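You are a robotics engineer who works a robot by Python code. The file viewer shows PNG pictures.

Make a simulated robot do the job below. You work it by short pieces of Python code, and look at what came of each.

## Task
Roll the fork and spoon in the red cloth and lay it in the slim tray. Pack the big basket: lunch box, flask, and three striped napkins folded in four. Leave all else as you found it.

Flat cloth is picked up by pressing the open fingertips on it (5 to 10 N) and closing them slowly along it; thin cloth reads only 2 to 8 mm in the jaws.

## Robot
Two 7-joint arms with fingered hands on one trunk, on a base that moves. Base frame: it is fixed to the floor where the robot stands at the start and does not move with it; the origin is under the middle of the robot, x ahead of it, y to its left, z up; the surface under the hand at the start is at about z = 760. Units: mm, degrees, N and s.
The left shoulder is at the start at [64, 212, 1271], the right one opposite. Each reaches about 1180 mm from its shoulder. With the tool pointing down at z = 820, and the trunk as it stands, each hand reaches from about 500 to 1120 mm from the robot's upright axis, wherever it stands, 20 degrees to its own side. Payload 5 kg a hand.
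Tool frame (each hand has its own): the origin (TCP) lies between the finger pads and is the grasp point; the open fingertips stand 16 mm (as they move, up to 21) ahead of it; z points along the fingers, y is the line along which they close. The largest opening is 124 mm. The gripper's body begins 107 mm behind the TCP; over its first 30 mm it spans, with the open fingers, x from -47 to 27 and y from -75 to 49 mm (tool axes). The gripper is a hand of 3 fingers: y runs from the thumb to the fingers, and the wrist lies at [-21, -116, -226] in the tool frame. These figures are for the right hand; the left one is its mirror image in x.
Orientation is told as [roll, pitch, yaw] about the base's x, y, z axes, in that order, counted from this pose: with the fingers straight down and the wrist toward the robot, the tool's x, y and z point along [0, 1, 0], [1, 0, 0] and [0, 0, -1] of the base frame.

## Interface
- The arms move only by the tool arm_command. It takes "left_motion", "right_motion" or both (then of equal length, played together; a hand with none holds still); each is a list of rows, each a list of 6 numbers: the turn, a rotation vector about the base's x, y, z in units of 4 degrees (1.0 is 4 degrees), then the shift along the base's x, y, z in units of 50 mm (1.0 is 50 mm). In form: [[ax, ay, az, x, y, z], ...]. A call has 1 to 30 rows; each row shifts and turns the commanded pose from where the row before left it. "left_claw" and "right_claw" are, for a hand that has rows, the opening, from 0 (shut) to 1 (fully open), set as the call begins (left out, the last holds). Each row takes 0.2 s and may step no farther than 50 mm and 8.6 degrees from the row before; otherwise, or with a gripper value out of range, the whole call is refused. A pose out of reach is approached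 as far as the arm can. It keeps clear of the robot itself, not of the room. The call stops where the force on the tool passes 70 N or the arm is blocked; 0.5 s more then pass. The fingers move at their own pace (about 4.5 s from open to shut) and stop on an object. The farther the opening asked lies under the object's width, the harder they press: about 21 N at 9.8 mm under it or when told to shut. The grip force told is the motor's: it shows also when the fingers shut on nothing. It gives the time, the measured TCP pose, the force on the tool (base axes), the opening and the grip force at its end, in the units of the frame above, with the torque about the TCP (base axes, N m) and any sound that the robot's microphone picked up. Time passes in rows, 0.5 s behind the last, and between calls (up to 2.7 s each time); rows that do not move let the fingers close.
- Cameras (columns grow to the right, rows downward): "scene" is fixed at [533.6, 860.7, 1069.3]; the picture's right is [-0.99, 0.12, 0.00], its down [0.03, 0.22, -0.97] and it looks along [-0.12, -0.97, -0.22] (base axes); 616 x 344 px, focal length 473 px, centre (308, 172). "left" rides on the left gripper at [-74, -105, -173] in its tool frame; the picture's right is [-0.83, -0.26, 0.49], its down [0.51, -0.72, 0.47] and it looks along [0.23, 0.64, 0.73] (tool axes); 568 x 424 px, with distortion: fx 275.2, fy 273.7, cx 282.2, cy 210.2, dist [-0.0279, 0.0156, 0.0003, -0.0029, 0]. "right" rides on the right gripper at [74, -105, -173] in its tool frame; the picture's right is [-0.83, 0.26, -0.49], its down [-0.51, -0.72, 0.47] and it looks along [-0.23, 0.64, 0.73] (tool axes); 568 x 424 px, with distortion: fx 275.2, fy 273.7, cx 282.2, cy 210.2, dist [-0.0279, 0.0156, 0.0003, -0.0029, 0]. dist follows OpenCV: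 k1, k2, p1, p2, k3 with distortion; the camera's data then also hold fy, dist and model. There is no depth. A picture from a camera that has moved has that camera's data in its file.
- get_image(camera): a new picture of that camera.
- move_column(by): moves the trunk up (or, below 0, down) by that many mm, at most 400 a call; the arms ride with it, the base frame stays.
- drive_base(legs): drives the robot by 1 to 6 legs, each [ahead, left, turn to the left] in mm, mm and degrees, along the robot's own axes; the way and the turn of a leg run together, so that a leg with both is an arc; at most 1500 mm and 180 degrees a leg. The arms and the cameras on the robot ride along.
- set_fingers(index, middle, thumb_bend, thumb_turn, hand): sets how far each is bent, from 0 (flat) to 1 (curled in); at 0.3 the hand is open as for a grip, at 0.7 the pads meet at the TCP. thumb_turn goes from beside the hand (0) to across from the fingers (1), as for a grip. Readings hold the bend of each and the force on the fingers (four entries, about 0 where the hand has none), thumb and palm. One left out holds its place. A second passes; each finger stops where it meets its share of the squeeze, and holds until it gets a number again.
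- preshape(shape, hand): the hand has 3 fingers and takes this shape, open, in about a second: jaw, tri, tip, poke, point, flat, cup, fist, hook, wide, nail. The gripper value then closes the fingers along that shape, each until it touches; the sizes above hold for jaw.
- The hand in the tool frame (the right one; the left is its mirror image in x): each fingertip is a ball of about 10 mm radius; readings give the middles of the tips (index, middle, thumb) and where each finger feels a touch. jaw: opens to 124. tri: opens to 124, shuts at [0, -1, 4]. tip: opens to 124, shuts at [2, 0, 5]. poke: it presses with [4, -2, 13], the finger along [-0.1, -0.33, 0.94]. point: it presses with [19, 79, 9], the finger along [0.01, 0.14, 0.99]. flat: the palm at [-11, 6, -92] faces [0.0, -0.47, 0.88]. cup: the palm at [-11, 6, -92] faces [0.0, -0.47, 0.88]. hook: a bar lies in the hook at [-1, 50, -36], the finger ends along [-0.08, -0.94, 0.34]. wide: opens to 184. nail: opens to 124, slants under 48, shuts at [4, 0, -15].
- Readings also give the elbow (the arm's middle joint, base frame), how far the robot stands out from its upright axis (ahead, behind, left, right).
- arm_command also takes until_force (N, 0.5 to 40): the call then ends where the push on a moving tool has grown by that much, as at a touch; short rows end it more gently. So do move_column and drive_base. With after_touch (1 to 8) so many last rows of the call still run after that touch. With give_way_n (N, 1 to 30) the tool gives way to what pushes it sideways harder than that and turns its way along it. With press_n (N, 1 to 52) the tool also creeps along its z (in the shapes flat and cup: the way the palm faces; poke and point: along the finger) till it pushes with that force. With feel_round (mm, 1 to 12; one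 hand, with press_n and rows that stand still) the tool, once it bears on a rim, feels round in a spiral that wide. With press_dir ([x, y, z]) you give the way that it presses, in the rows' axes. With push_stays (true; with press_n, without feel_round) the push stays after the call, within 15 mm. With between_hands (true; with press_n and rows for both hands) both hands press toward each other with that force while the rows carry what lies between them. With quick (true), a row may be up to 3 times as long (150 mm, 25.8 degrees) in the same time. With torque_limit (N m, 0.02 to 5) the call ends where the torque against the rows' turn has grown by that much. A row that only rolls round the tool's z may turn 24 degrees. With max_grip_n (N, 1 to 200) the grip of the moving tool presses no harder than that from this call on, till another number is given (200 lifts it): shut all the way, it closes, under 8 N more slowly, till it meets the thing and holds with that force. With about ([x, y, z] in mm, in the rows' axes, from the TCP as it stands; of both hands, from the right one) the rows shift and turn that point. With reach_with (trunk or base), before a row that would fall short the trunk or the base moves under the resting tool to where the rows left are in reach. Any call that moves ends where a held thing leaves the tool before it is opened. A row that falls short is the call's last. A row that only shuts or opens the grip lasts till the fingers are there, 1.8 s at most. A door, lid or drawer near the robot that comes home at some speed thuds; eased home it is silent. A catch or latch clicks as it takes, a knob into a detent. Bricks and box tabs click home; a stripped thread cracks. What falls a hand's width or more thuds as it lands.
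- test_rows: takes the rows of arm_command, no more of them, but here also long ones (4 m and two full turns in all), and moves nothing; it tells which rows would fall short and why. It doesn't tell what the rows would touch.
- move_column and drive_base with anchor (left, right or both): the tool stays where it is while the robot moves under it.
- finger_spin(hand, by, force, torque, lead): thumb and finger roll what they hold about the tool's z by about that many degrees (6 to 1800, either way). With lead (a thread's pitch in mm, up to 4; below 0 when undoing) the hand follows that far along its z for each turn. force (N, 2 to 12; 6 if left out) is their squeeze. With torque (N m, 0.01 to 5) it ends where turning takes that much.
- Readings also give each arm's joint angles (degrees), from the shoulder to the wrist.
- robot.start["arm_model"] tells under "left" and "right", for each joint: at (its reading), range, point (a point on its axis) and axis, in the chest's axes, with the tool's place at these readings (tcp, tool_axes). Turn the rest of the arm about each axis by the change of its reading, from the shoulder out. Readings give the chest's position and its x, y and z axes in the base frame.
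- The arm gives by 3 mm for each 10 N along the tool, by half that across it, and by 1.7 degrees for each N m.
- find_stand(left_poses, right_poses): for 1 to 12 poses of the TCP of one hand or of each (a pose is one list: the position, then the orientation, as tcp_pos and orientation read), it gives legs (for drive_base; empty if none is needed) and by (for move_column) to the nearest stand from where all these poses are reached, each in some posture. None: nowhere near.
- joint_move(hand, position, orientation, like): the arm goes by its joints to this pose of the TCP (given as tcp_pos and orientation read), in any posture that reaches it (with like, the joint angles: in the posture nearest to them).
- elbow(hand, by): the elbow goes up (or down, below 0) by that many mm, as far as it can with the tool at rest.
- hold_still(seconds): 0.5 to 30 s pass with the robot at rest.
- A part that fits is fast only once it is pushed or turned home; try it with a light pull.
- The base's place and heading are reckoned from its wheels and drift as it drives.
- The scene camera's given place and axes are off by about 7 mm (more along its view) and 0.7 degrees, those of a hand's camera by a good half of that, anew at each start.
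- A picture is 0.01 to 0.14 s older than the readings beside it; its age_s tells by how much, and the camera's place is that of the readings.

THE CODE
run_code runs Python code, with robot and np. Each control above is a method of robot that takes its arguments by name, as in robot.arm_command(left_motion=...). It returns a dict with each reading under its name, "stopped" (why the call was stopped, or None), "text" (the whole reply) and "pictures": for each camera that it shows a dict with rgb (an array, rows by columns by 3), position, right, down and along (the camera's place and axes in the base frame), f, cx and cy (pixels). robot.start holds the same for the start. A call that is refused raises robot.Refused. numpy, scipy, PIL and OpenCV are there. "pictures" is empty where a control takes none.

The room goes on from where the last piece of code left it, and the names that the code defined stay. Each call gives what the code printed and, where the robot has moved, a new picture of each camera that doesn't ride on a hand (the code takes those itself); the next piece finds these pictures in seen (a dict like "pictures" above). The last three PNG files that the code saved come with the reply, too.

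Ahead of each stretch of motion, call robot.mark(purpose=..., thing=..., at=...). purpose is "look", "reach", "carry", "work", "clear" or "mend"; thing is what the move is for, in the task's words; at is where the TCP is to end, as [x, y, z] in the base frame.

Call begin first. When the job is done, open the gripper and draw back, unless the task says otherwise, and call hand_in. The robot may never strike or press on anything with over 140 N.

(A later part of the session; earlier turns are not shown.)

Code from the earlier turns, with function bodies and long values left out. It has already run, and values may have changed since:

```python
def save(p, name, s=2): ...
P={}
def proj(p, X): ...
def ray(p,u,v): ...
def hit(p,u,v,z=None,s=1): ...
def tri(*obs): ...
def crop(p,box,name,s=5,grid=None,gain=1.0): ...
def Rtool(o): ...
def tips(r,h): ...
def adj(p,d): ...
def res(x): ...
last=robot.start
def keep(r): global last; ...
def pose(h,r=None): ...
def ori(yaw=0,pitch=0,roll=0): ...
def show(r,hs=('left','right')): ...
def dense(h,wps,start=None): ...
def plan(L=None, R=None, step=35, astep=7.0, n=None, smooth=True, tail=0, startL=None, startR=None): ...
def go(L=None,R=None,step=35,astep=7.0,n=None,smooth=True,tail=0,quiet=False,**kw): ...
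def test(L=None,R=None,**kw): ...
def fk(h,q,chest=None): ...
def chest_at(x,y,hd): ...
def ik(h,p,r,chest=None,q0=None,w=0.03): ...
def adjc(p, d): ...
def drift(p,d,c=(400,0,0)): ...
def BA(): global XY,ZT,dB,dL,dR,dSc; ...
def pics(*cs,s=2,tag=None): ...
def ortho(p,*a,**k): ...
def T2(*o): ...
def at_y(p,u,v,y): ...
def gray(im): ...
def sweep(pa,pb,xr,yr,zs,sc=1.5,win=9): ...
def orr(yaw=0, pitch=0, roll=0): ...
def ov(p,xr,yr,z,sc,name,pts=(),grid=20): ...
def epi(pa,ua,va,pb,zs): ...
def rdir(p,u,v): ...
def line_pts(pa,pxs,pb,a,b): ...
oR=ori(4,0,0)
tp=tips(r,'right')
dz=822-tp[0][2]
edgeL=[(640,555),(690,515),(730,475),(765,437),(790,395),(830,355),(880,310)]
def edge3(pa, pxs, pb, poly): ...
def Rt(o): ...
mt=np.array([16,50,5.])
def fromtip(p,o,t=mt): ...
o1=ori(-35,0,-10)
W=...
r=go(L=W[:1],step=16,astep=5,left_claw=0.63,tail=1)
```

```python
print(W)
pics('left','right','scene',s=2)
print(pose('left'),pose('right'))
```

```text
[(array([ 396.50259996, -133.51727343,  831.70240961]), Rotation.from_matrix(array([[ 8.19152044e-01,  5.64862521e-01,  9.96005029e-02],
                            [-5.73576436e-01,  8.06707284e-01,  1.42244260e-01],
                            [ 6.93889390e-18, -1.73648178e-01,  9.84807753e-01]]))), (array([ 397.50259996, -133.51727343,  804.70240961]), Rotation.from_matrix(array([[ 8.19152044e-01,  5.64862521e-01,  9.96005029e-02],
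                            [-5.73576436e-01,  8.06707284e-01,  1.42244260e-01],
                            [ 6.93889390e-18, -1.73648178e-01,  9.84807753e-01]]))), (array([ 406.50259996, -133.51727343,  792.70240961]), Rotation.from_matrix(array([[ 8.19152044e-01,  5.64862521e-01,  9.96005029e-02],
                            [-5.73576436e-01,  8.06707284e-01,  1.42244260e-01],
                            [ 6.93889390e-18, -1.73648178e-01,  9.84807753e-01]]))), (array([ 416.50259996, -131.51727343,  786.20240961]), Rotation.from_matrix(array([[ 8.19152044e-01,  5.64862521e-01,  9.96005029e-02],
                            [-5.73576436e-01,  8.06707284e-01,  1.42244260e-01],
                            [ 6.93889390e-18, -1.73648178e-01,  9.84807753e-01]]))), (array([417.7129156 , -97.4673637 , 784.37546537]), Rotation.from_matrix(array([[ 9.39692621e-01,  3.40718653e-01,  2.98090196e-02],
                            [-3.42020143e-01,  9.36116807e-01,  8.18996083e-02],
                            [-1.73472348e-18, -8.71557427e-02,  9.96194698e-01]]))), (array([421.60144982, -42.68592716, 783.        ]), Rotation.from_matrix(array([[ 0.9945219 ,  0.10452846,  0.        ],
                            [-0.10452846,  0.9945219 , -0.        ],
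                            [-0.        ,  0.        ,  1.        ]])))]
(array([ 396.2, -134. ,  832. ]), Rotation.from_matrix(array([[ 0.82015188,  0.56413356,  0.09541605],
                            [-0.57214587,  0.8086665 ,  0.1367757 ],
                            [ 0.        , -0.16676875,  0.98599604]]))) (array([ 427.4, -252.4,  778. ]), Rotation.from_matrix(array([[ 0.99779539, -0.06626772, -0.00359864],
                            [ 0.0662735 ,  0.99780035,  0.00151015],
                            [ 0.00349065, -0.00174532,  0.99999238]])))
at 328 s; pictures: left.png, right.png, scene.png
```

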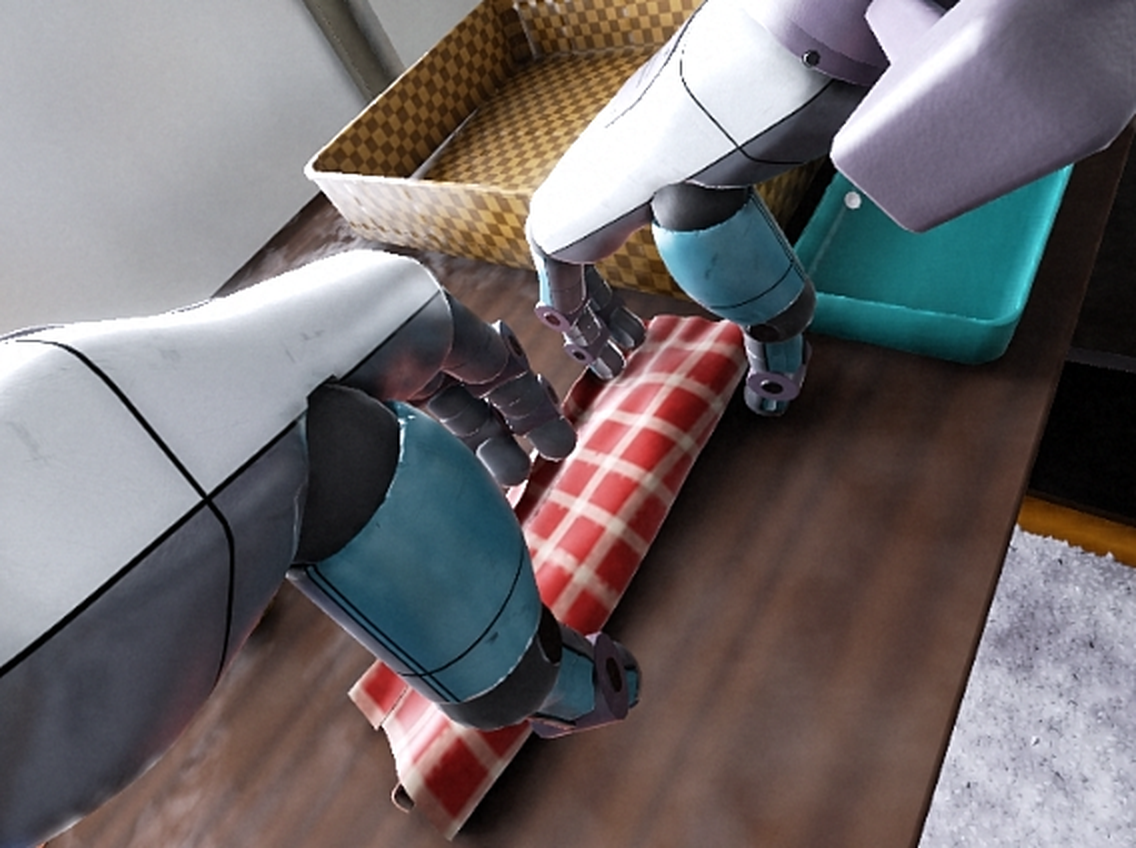

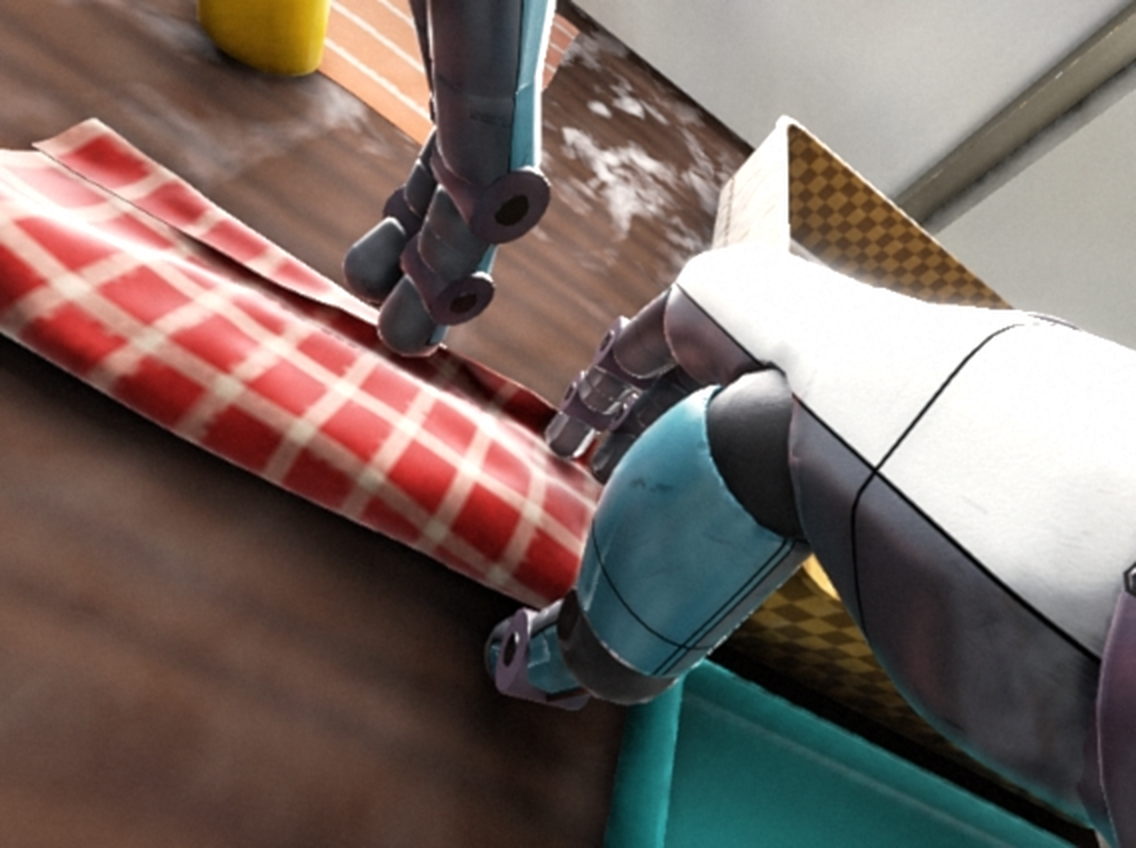

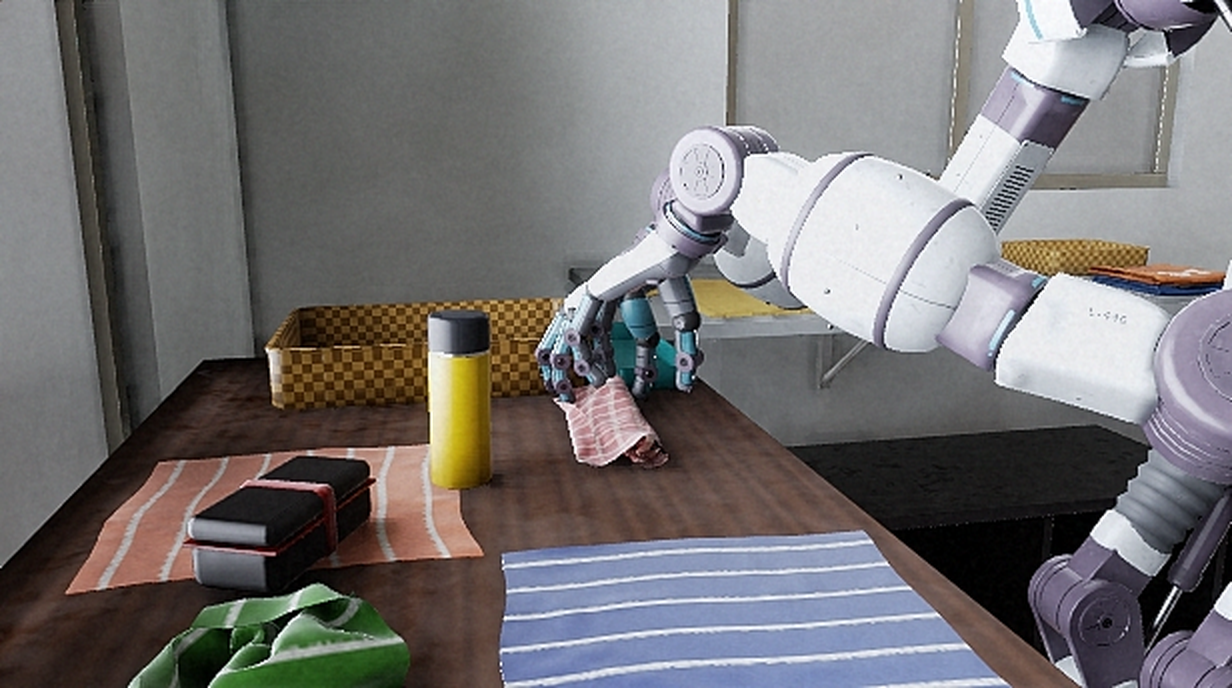

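```python
r=last
tl=np.array(r['left_fingertips'])
pts=[]
for p,o in W[1:]:
    R=Rt(o)
    t=p+tl@R.T
    print(np.round(p),np.round(t).tolist())
    pts+= [t[1]]
ov(P['right'],(340,540),(-300,0),772,3.5,'a.png',pts)
crop(P['right'],(0,30,320,260),'b.png',4,gain=1.3)
crop(P['scene'],(255,165,355,245),'c.png',10,gain=1.3)
```

```text
[ 398. -134.  805.] [[431.0, -168.0, 802.0], [445.0, -148.0, 798.0], [356.0, -106.0, 801.0]]
[ 407. -134.  793.] [[440.0, -168.0, 790.0], [454.0, -148.0, 786.0], [365.0, -106.0, 789.0]]
[ 417. -132.  786.] [[450.0, -166.0, 783.0], [464.0, -146.0, 779.0], [375.0, -104.0, 782.0]]
[418. -97. 784.] [[459.0, -122.0, 781.0], [468.0, -98.0, 779.0], [371.0, -81.0, 780.0]]
[422. -43. 783.] [[468.0, -56.0, 779.0], [470.0, -31.0, 779.0], [372.0, -38.0, 779.0]]
at 328 s; pictures: a.png, b.png, c.png
```

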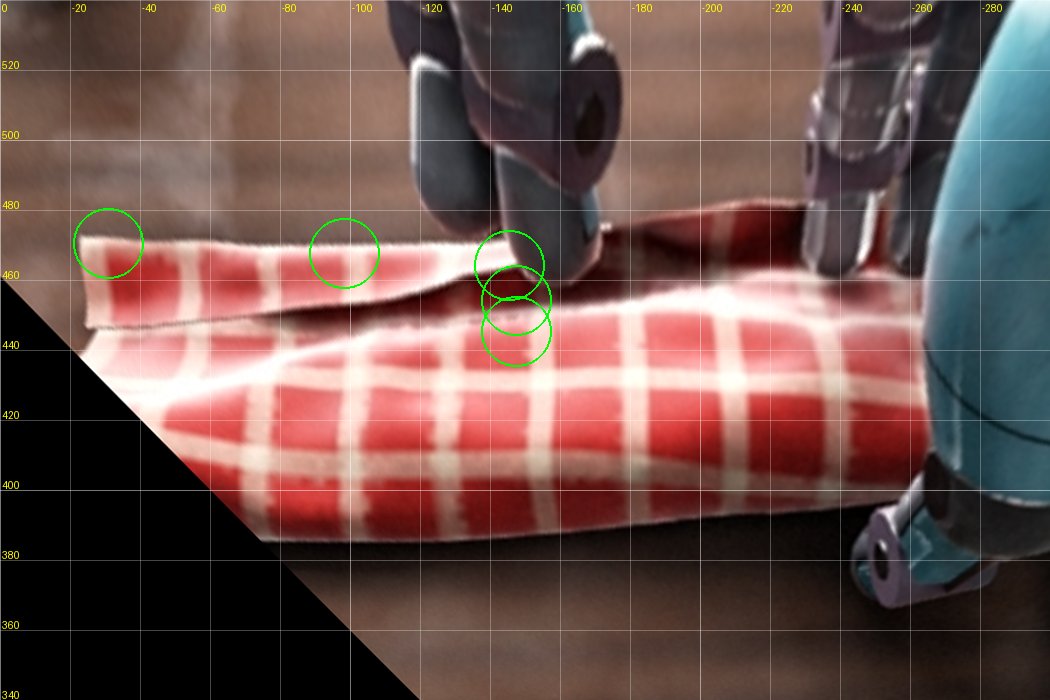

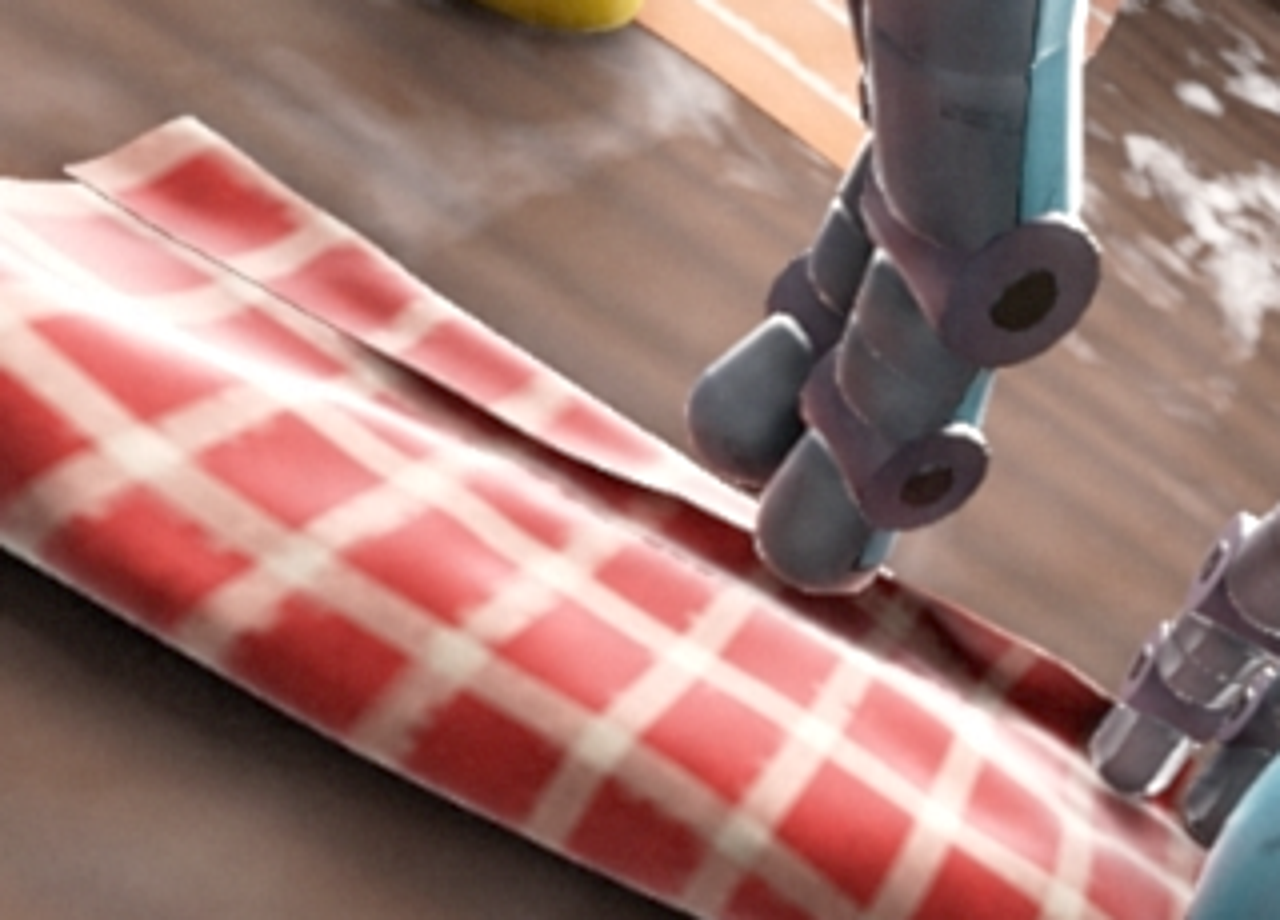

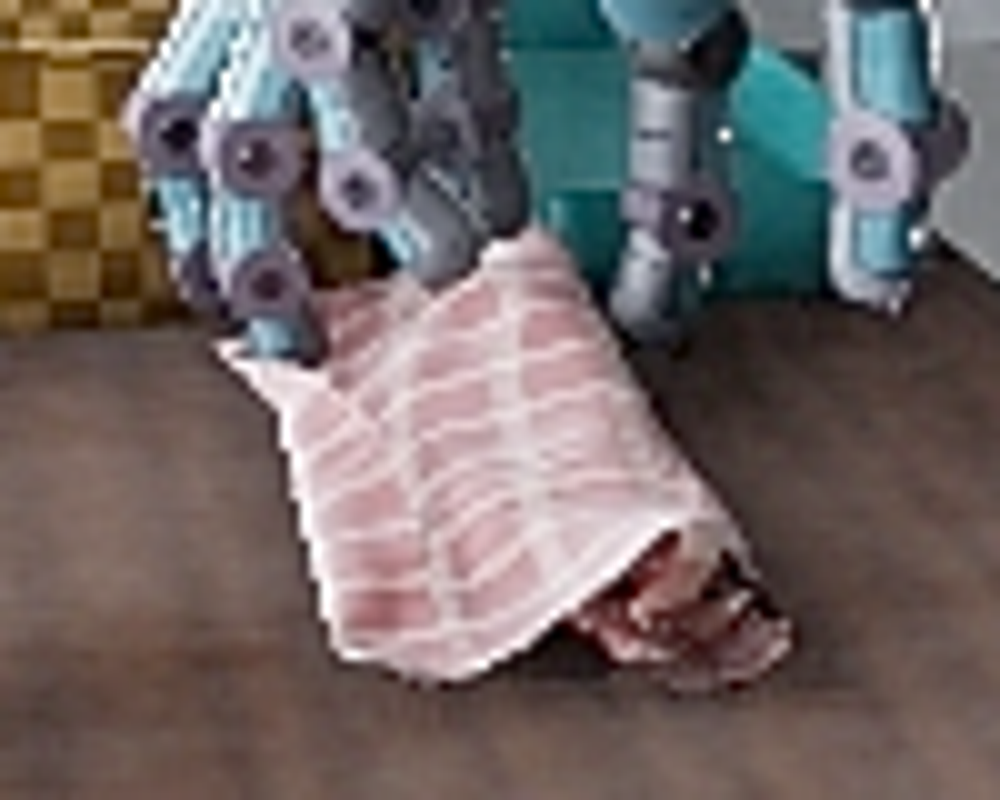

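```python
robot.mark(purpose='work',thing='red cloth: smooth the hem outward',at=[422,-43,783])
r=go(L=W[1:],step=[12,9,8,11,13])
pics('left','right','scene',s=2)
crop(P['scene'],(255,165,355,245),'scene.png',10,gain=1.3)
```

```text
t 330.6 stopped: None base [-282.7, -84.6, 4.5]
  left [421.3, -42.1, 782.9] [-0.6, 0.0, -6.0] F [0.2, -0.1, 0.1] w 77.5 grip 0.0 ff [0.1, 0.1, 0.0, 0.0, 0.0, 0.0] 
     q [52.3, 17.8, -42.6, 103.9, 12.1, -80.9, 35.8] elb [-9.0, 271.9, 875.9]
at 331 s; pictures: scene, left.png, right.png, scene.png
```

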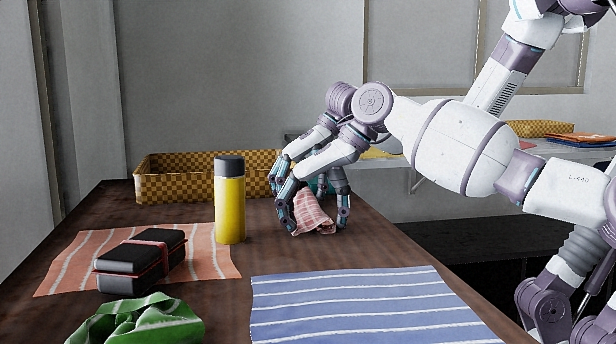

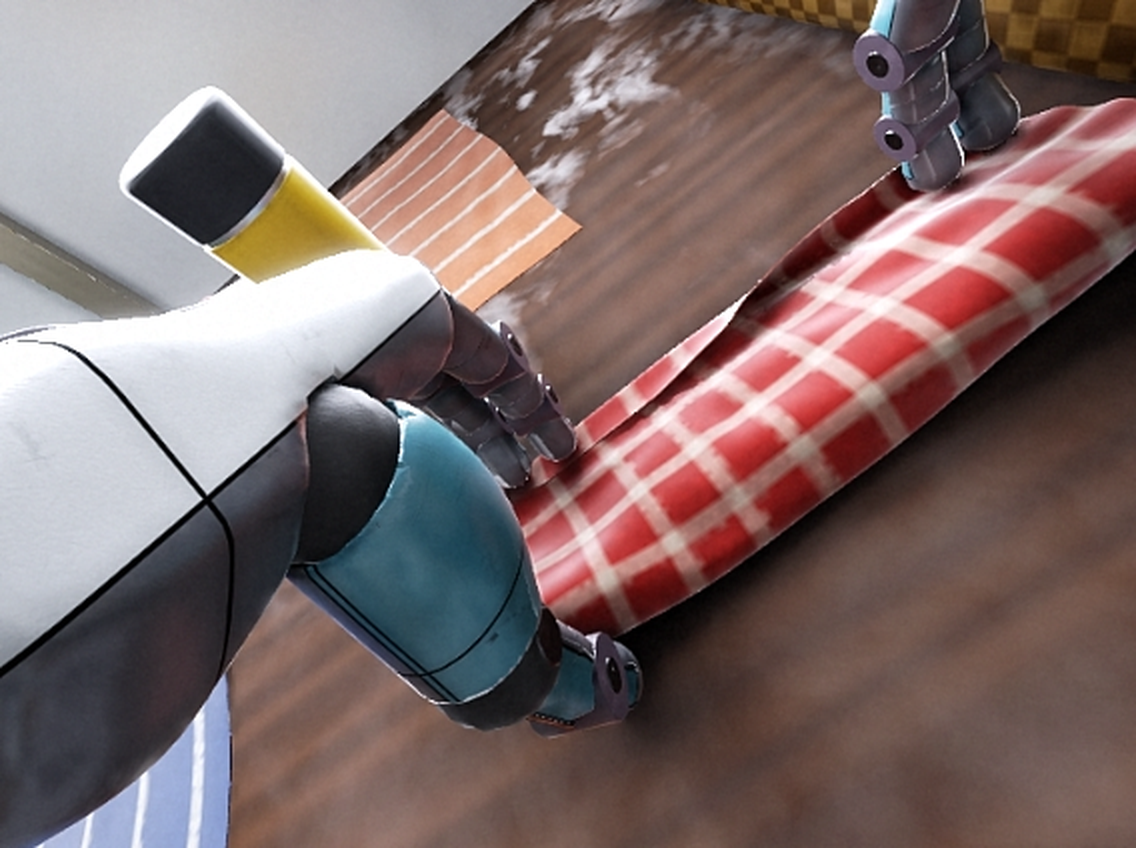

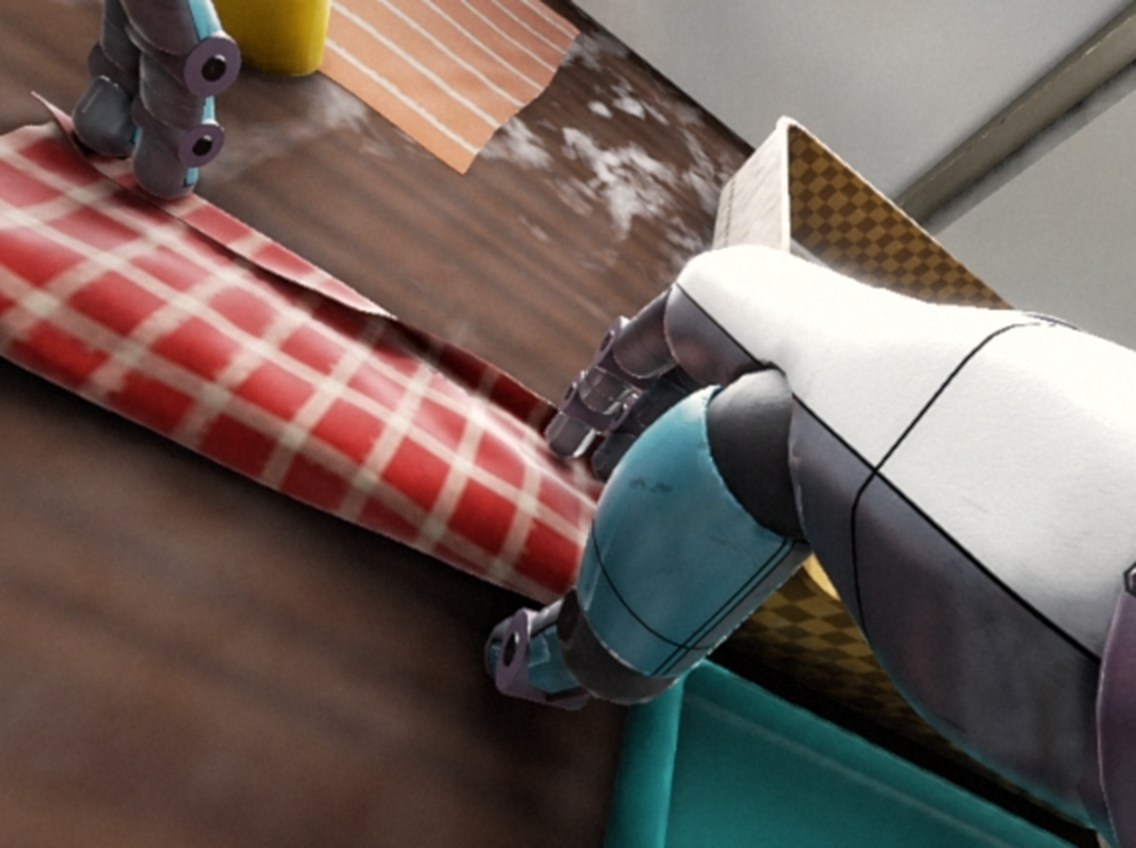

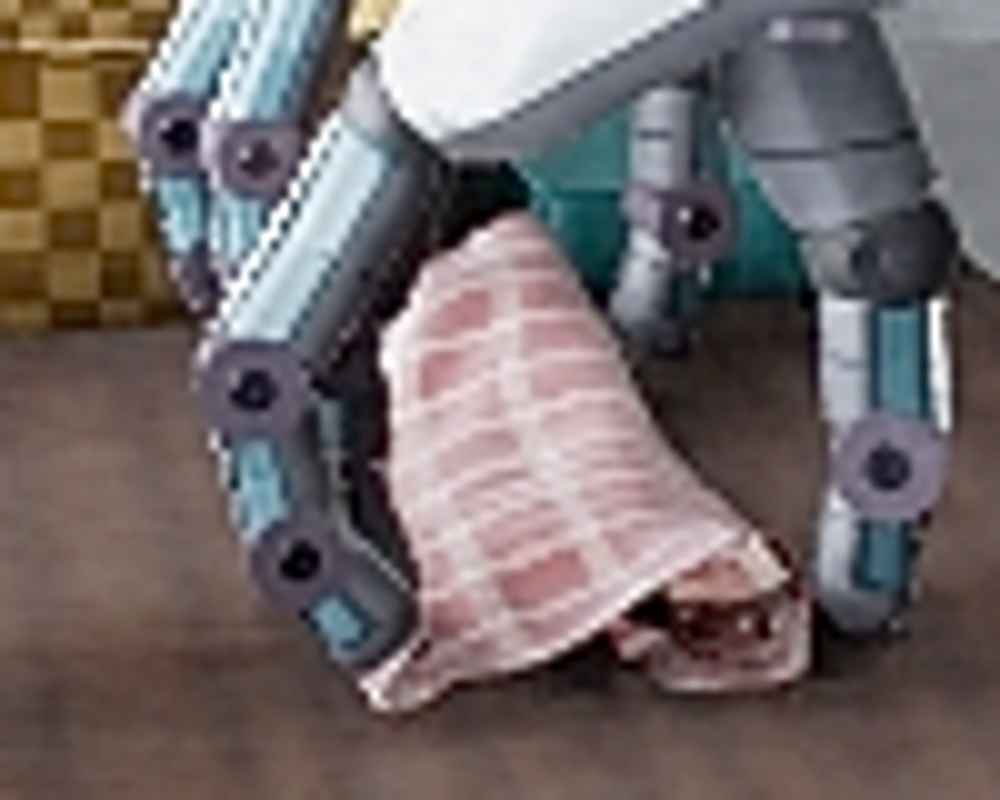

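```python
tl=tips(last,'left'); tr=tips(last,'right'); print(tl,tr)
ov(P['right'],(340,540),(-300,0),772,3.5,'a.png',list(tl)+list(tr))
ov(P['left'],(340,540),(-300,0),772,3.5,'b.png',list(tl)+list(tr))
crop(P['right'],(0,20,300,240),'c.png',4,gain=1.3)
```

```text
[[467.51583102 -55.85074397 778.69238747]
 [470.12306256 -32.00127015 777.74110303]
 [371.62716993 -37.3234743  778.90440804]] [[ 471.92085573 -240.1313325   773.44210538]
 [ 473.03923218 -266.01442775  773.28521624]
 [ 381.3350483  -255.46676321  774.13928368]]
at 331 s; pictures: a.png, b.png, c.png
```

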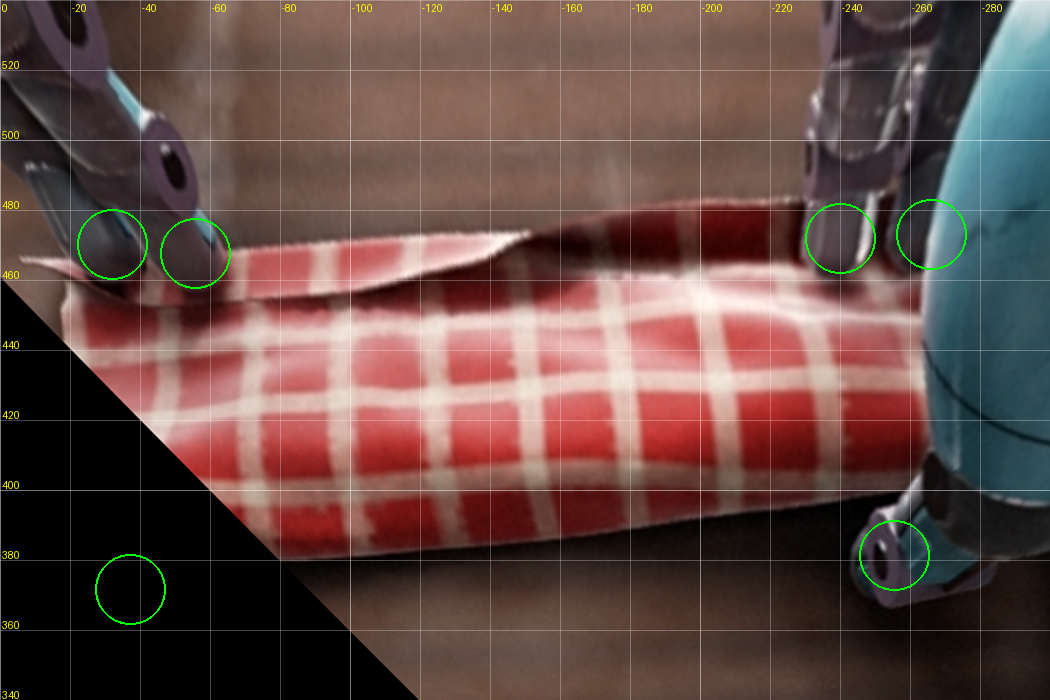

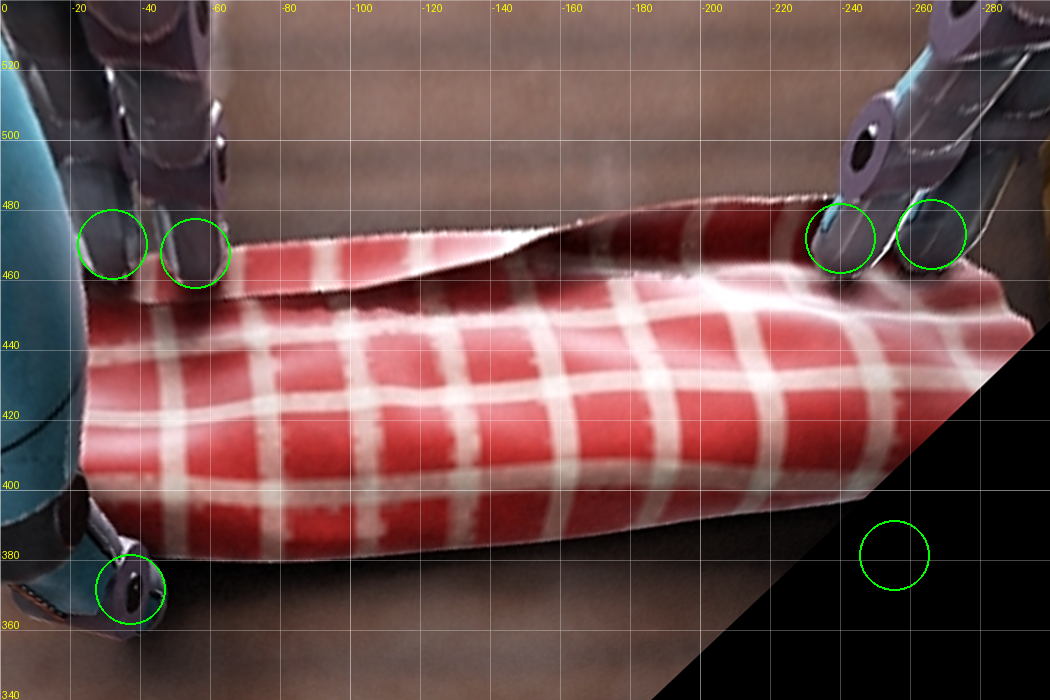

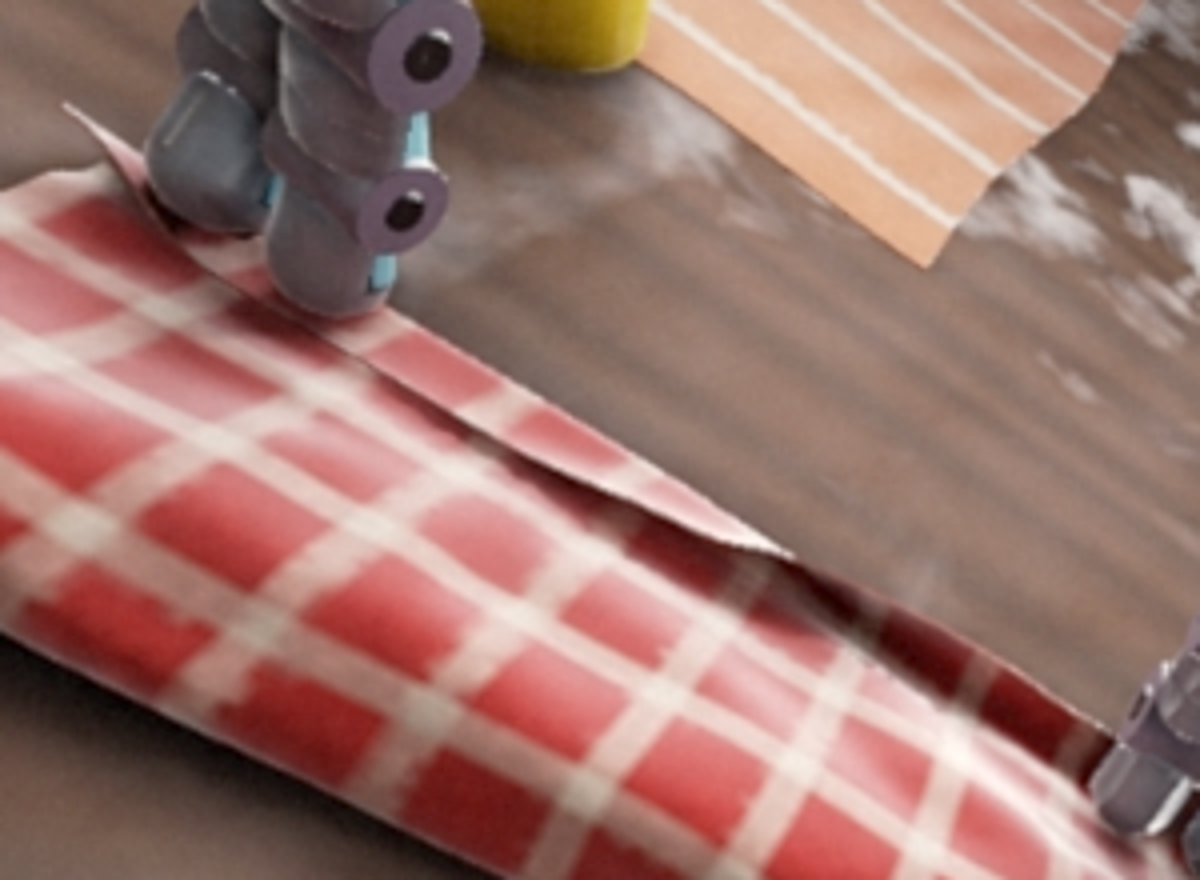

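```python
for yl in (-3,-15):
    print(test(L=[((405,-44,850),ori(-3)),((350,-340,850),ori(yl,-10)),((350,-340,790),ori(yl,-10))],R=[((420,-253,846),ori(4)),((367,-549,846),ori(4,-10)),((367,-549,786),ori(4,-10))]))
print(last['text'][-1500:])
```

```text
13 rows: every row is in reach
left fingertips at the last pose, as now bent (base frame): [[398.0, -352.0, 793.0], [399.0, -328.0, 794.0], [303.0, -338.0, 777.0]]
right fingertips at the last pose, as now bent (base frame): [[412.0, -537.0, 789.0], [413.0, -562.0, 789.0], [323.0, -552.0, 774.0]]
{'stopped': None, 'text': 'every row is in reach\nleft fingertips at the last pose, as now bent (base frame): [[398.0, -352.0, 793.0], [399.0, -328.0, 794.0], [303.0, -338.0, 777.0]]\nright fingertips at the last pose, as now bent (base frame): [[412.0, -537.0, 789.0], [413.0, -562.0, 789.0], [323.0, -552.0, 774.0]]', 'every row is in reach': '', 'left fingertips at the last pose, as now bent (base frame)': [[398.0, -352.0, 793.0], [399.0, -328.0, 794.0], [303.0, -338.0, 777.0]], 'right fingertips at the last pose, as now bent (base frame)': [[412.0, -537.0, 789.0], [413.0, -562.0, 789.0], [323.0, -552.0, 774.0]], 'pictures': {}}
13 rows: every row is in reach
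left fingertips at the last pose, as now bent (base frame): [[394.0, -362.0, 793.0], [401.0, -338.0, 794.0], [304.0, -328.0, 777.0]]
right fingertips at the last pose, as now bent (base frame): [[412.0, -537.0, 789.0], [413.0, -562.0, 789.0], [323.0, -552.0, 774.0]]
{'stopped': None, 'text': 'every row is in reach\nleft fingertips at the last pose, as now bent (base frame): [[394.0, -362.0, 793.0], [401.0, -338.0, 794.0], [304.0, -328.0, 777.0]]\nright fingertips at the last pose, as now bent (base frame): [[412.0, -537.0, 789.0], [413.0, -562.0, 789.0], [323.0, -552.0, 774.0]]', 'every row is in reach': '', 'left fingertips at the last pose, as now bent (base frame)': [[394.0, -362.0, 793.0], [401.0, -338.0, 794.0], [304.0, -328.0, 777.0]], 'right fingertips at the last pose, as now bent (base frame)': [[412.0, -537.0, 789.0], [413.0, -562.0, 789.0], [323.0, -552.0, 774.0]], 'pictures': {}}
clock: 330.6
left_tcp_pos: [421.3, -42.1, 782.9]
left_orientation: [-0.6, 0.0, -6.0]
left_contact_force: [0.2, -0.1, 0.1]
left_ft_torque: [0.0, 0.03, 0.0]
left_width: 77.5
left_finger_force: 0.0
left_shape: jaw
left_bend: [0.45, 0.45, 0.45, 1.0]
left_finger forces: [0.1, 0.1, 0.0, 0.0, 0.0, 0.0]
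left_fingertips: [[-8.8, 47.4, 4.3], [15.2, 47.5, 5.0], [-0.4, -49.9, 4.0]]
left_joint angles: [52.3, 17.8, -42.6, 103.9, 12.1, -80.9, 35.8]
left_elbow: [-9.0, 271.9, 875.9]
right_tcp_pos: [427.4, -252.1, 778.0]
right_orientation: [-0.1, -0.2, 3.8]
right_contact_force: [-0.1, 0.7, -0.3]
right_ft_torque: [-0.12, -0.05, -0.08]
right_width: 69.2
right_finger_force: 0.0
right_shape: jaw
right_bend: [0.47, 0.47, 0.48, 1.0]
right_finger forces: [0.0, 0.0, 0.1, 0.0, 0.0, 0.0]
right_fingertips: [[9.0, 45.2, 4.7], [-16.9, 44.6, 4.9], [-0.3, -46.2, 3.7]]
right_joint angles: [37.3, 24.3, -16.2, 110.4, 14.1, -80.1, 23.4]
right_elbow: [-58.8, -469.0, 850.9]
left joints allow a turn about the tool's z of: [220.0, -80.0]
trunk travel left (down, up): [-464.0, 100.0]
robot x, y, heading: [-282.7, -84.6, 4.5]
stands out: [800.0, 260.0, 420.0, 480.0]
chest position: [-241.4, -82.4, 1280.3]
chest axes: [[0.9091, 0.0722, -0.4103], [-0.0792, 0.9969, -0.0002], [0.409, 0.0327, 0.9119]]
at 331 s; pictures: scene
```

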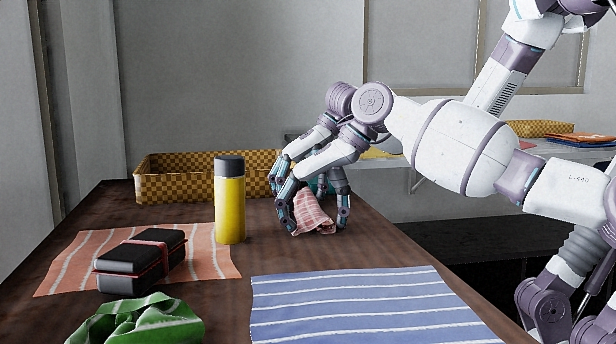

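```python
robot.mark(purpose='reach',thing='red cloth roll: grip both ends',at=[408,-42,781.5])
r=go(L=[((408,-41,781.6),ori(-3,0))],R=[((423,-254,777.8),ori(4,0))],n=11,tail=5,left_claw=0,right_claw=0)
pics('left','right','scene',s=2)
crop(P['scene'],(255,165,355,245),'scene.png',10,gain=1.3)
```

```text
t 334.3 stopped: None base [-282.7, -84.6, 4.5]
  left [407.9, -41.5, 782.6] [0.3, -0.2, -2.9] F [0.7, -0.4, 2.8] w 0.0 grip 20.5 ff [0.0, 0.0, 0.0, 0.0, 0.1, 0.0] 
     q [51.0, 17.5, -42.9, 105.9, 8.6, -83.5, 38.7] elb [-18.2, 268.9, 869.9]
  right [423.7, -254.6, 778.3] [0.0, 0.1, 4.2] F [0.1, 0.9, -0.3] w 0.0 grip 21.4 ff [0.0, 0.0, 0.0, 0.0, 0.0, 0.1] 
     q [37.0, 24.7, -15.9, 110.9, 14.7, -80.3, 23.1] elb [-60.8, -471.8, 852.0]
at 335 s; pictures: scene, left.png, right.png, scene.png
```

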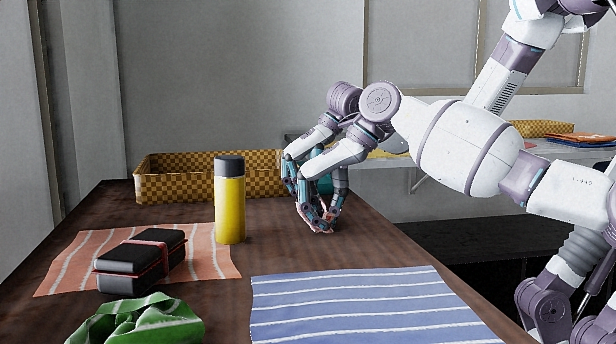

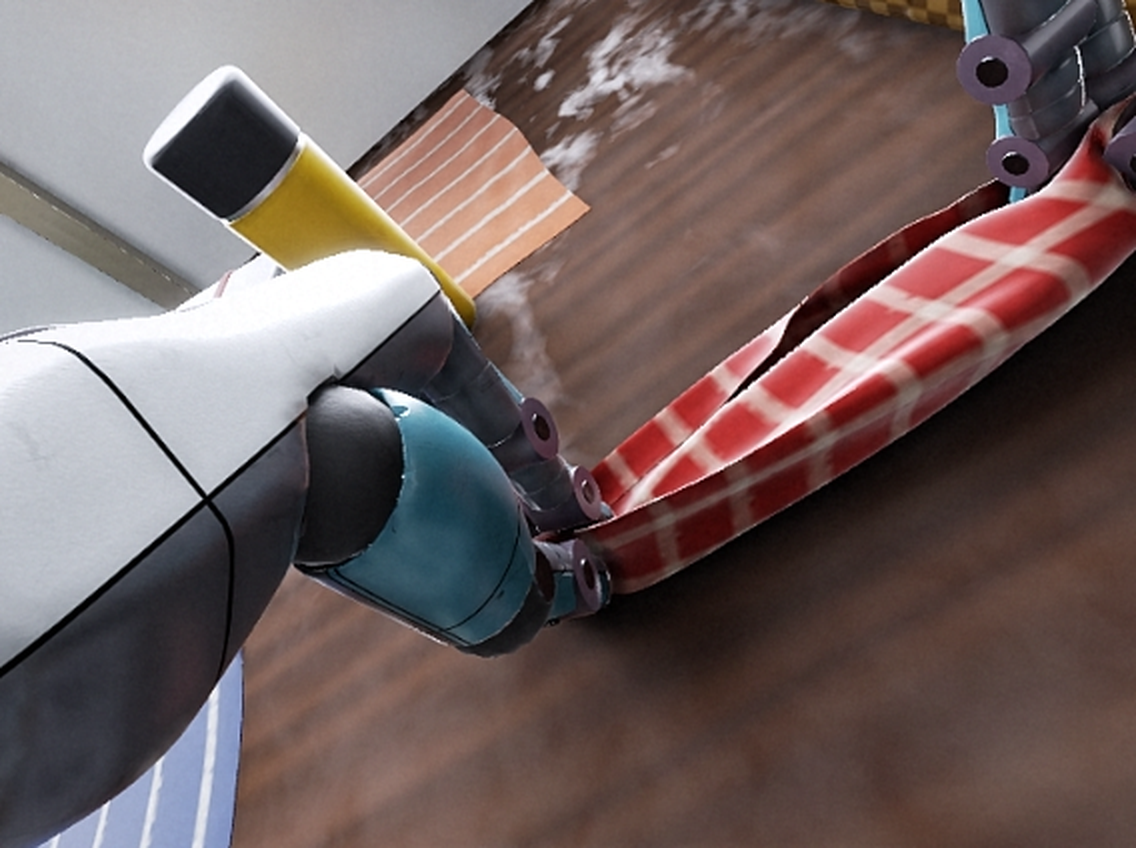

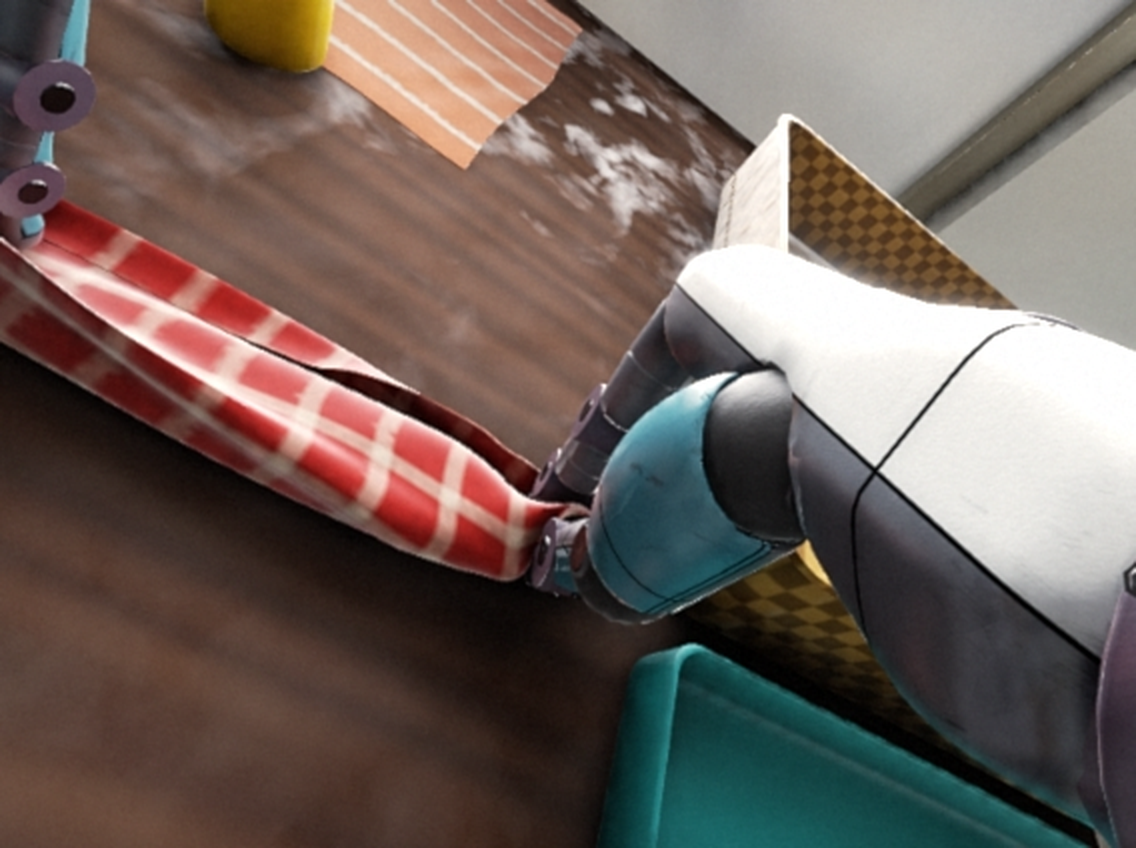

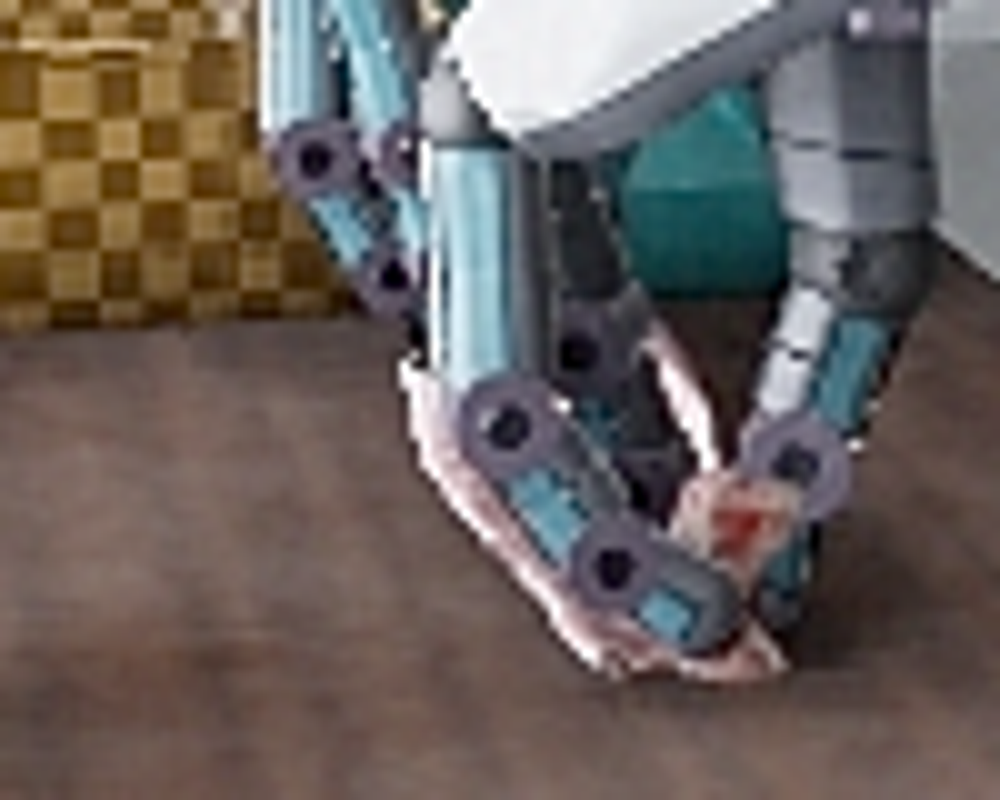

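```python
print(pose('left')[0],pose('right')[0],last['clock'])
robot.mark(purpose='carry',thing='red cloth roll with fork and spoon',at=[400,-42,838])
r=go(L=[((408,-40,797),ori(-3,0)),((400,-46,838),ori(-3,-3))],R=[((423,-255,793),ori(4,0)),((416,-262,834),ori(4,-3))],step=[6,10])
pics('left','right','scene',s=2)
crop(P['scene'],(255,145,375,245),'scene.png',8,gain=1.3)
```

```text
[407.9 -41.5 782.6] [ 423.7 -254.6  778.3] 334.3
t 337.1 stopped: None base [-282.7, -84.6, 4.5]
  left [399.6, -46.1, 837.6] [-0.3, -2.8, -2.7] F [0.3, -1.8, -0.4] w 0.0 grip 21.0 ff [0.0, 0.0, 0.0, 0.0, 0.0, 0.1] 
     q [52.0, 17.4, -41.7, 111.7, 8.2, -87.9, 39.0] elb [-10.2, 268.0, 874.2]
  right [415.9, -261.5, 833.8] [0.0, -2.9, 4.0] F [-0.2, 1.9, -0.5] w 0.0 grip 20.9 ff [0.0, 0.0, 0.0, 0.0, 0.1, 0.1] 
     q [37.4, 26.0, -14.0, 117.0, 15.4, -83.9, 23.8] elb [-57.9, -483.0, 858.1]
at 338 s; pictures: scene, left.png, right.png, scene.png
```

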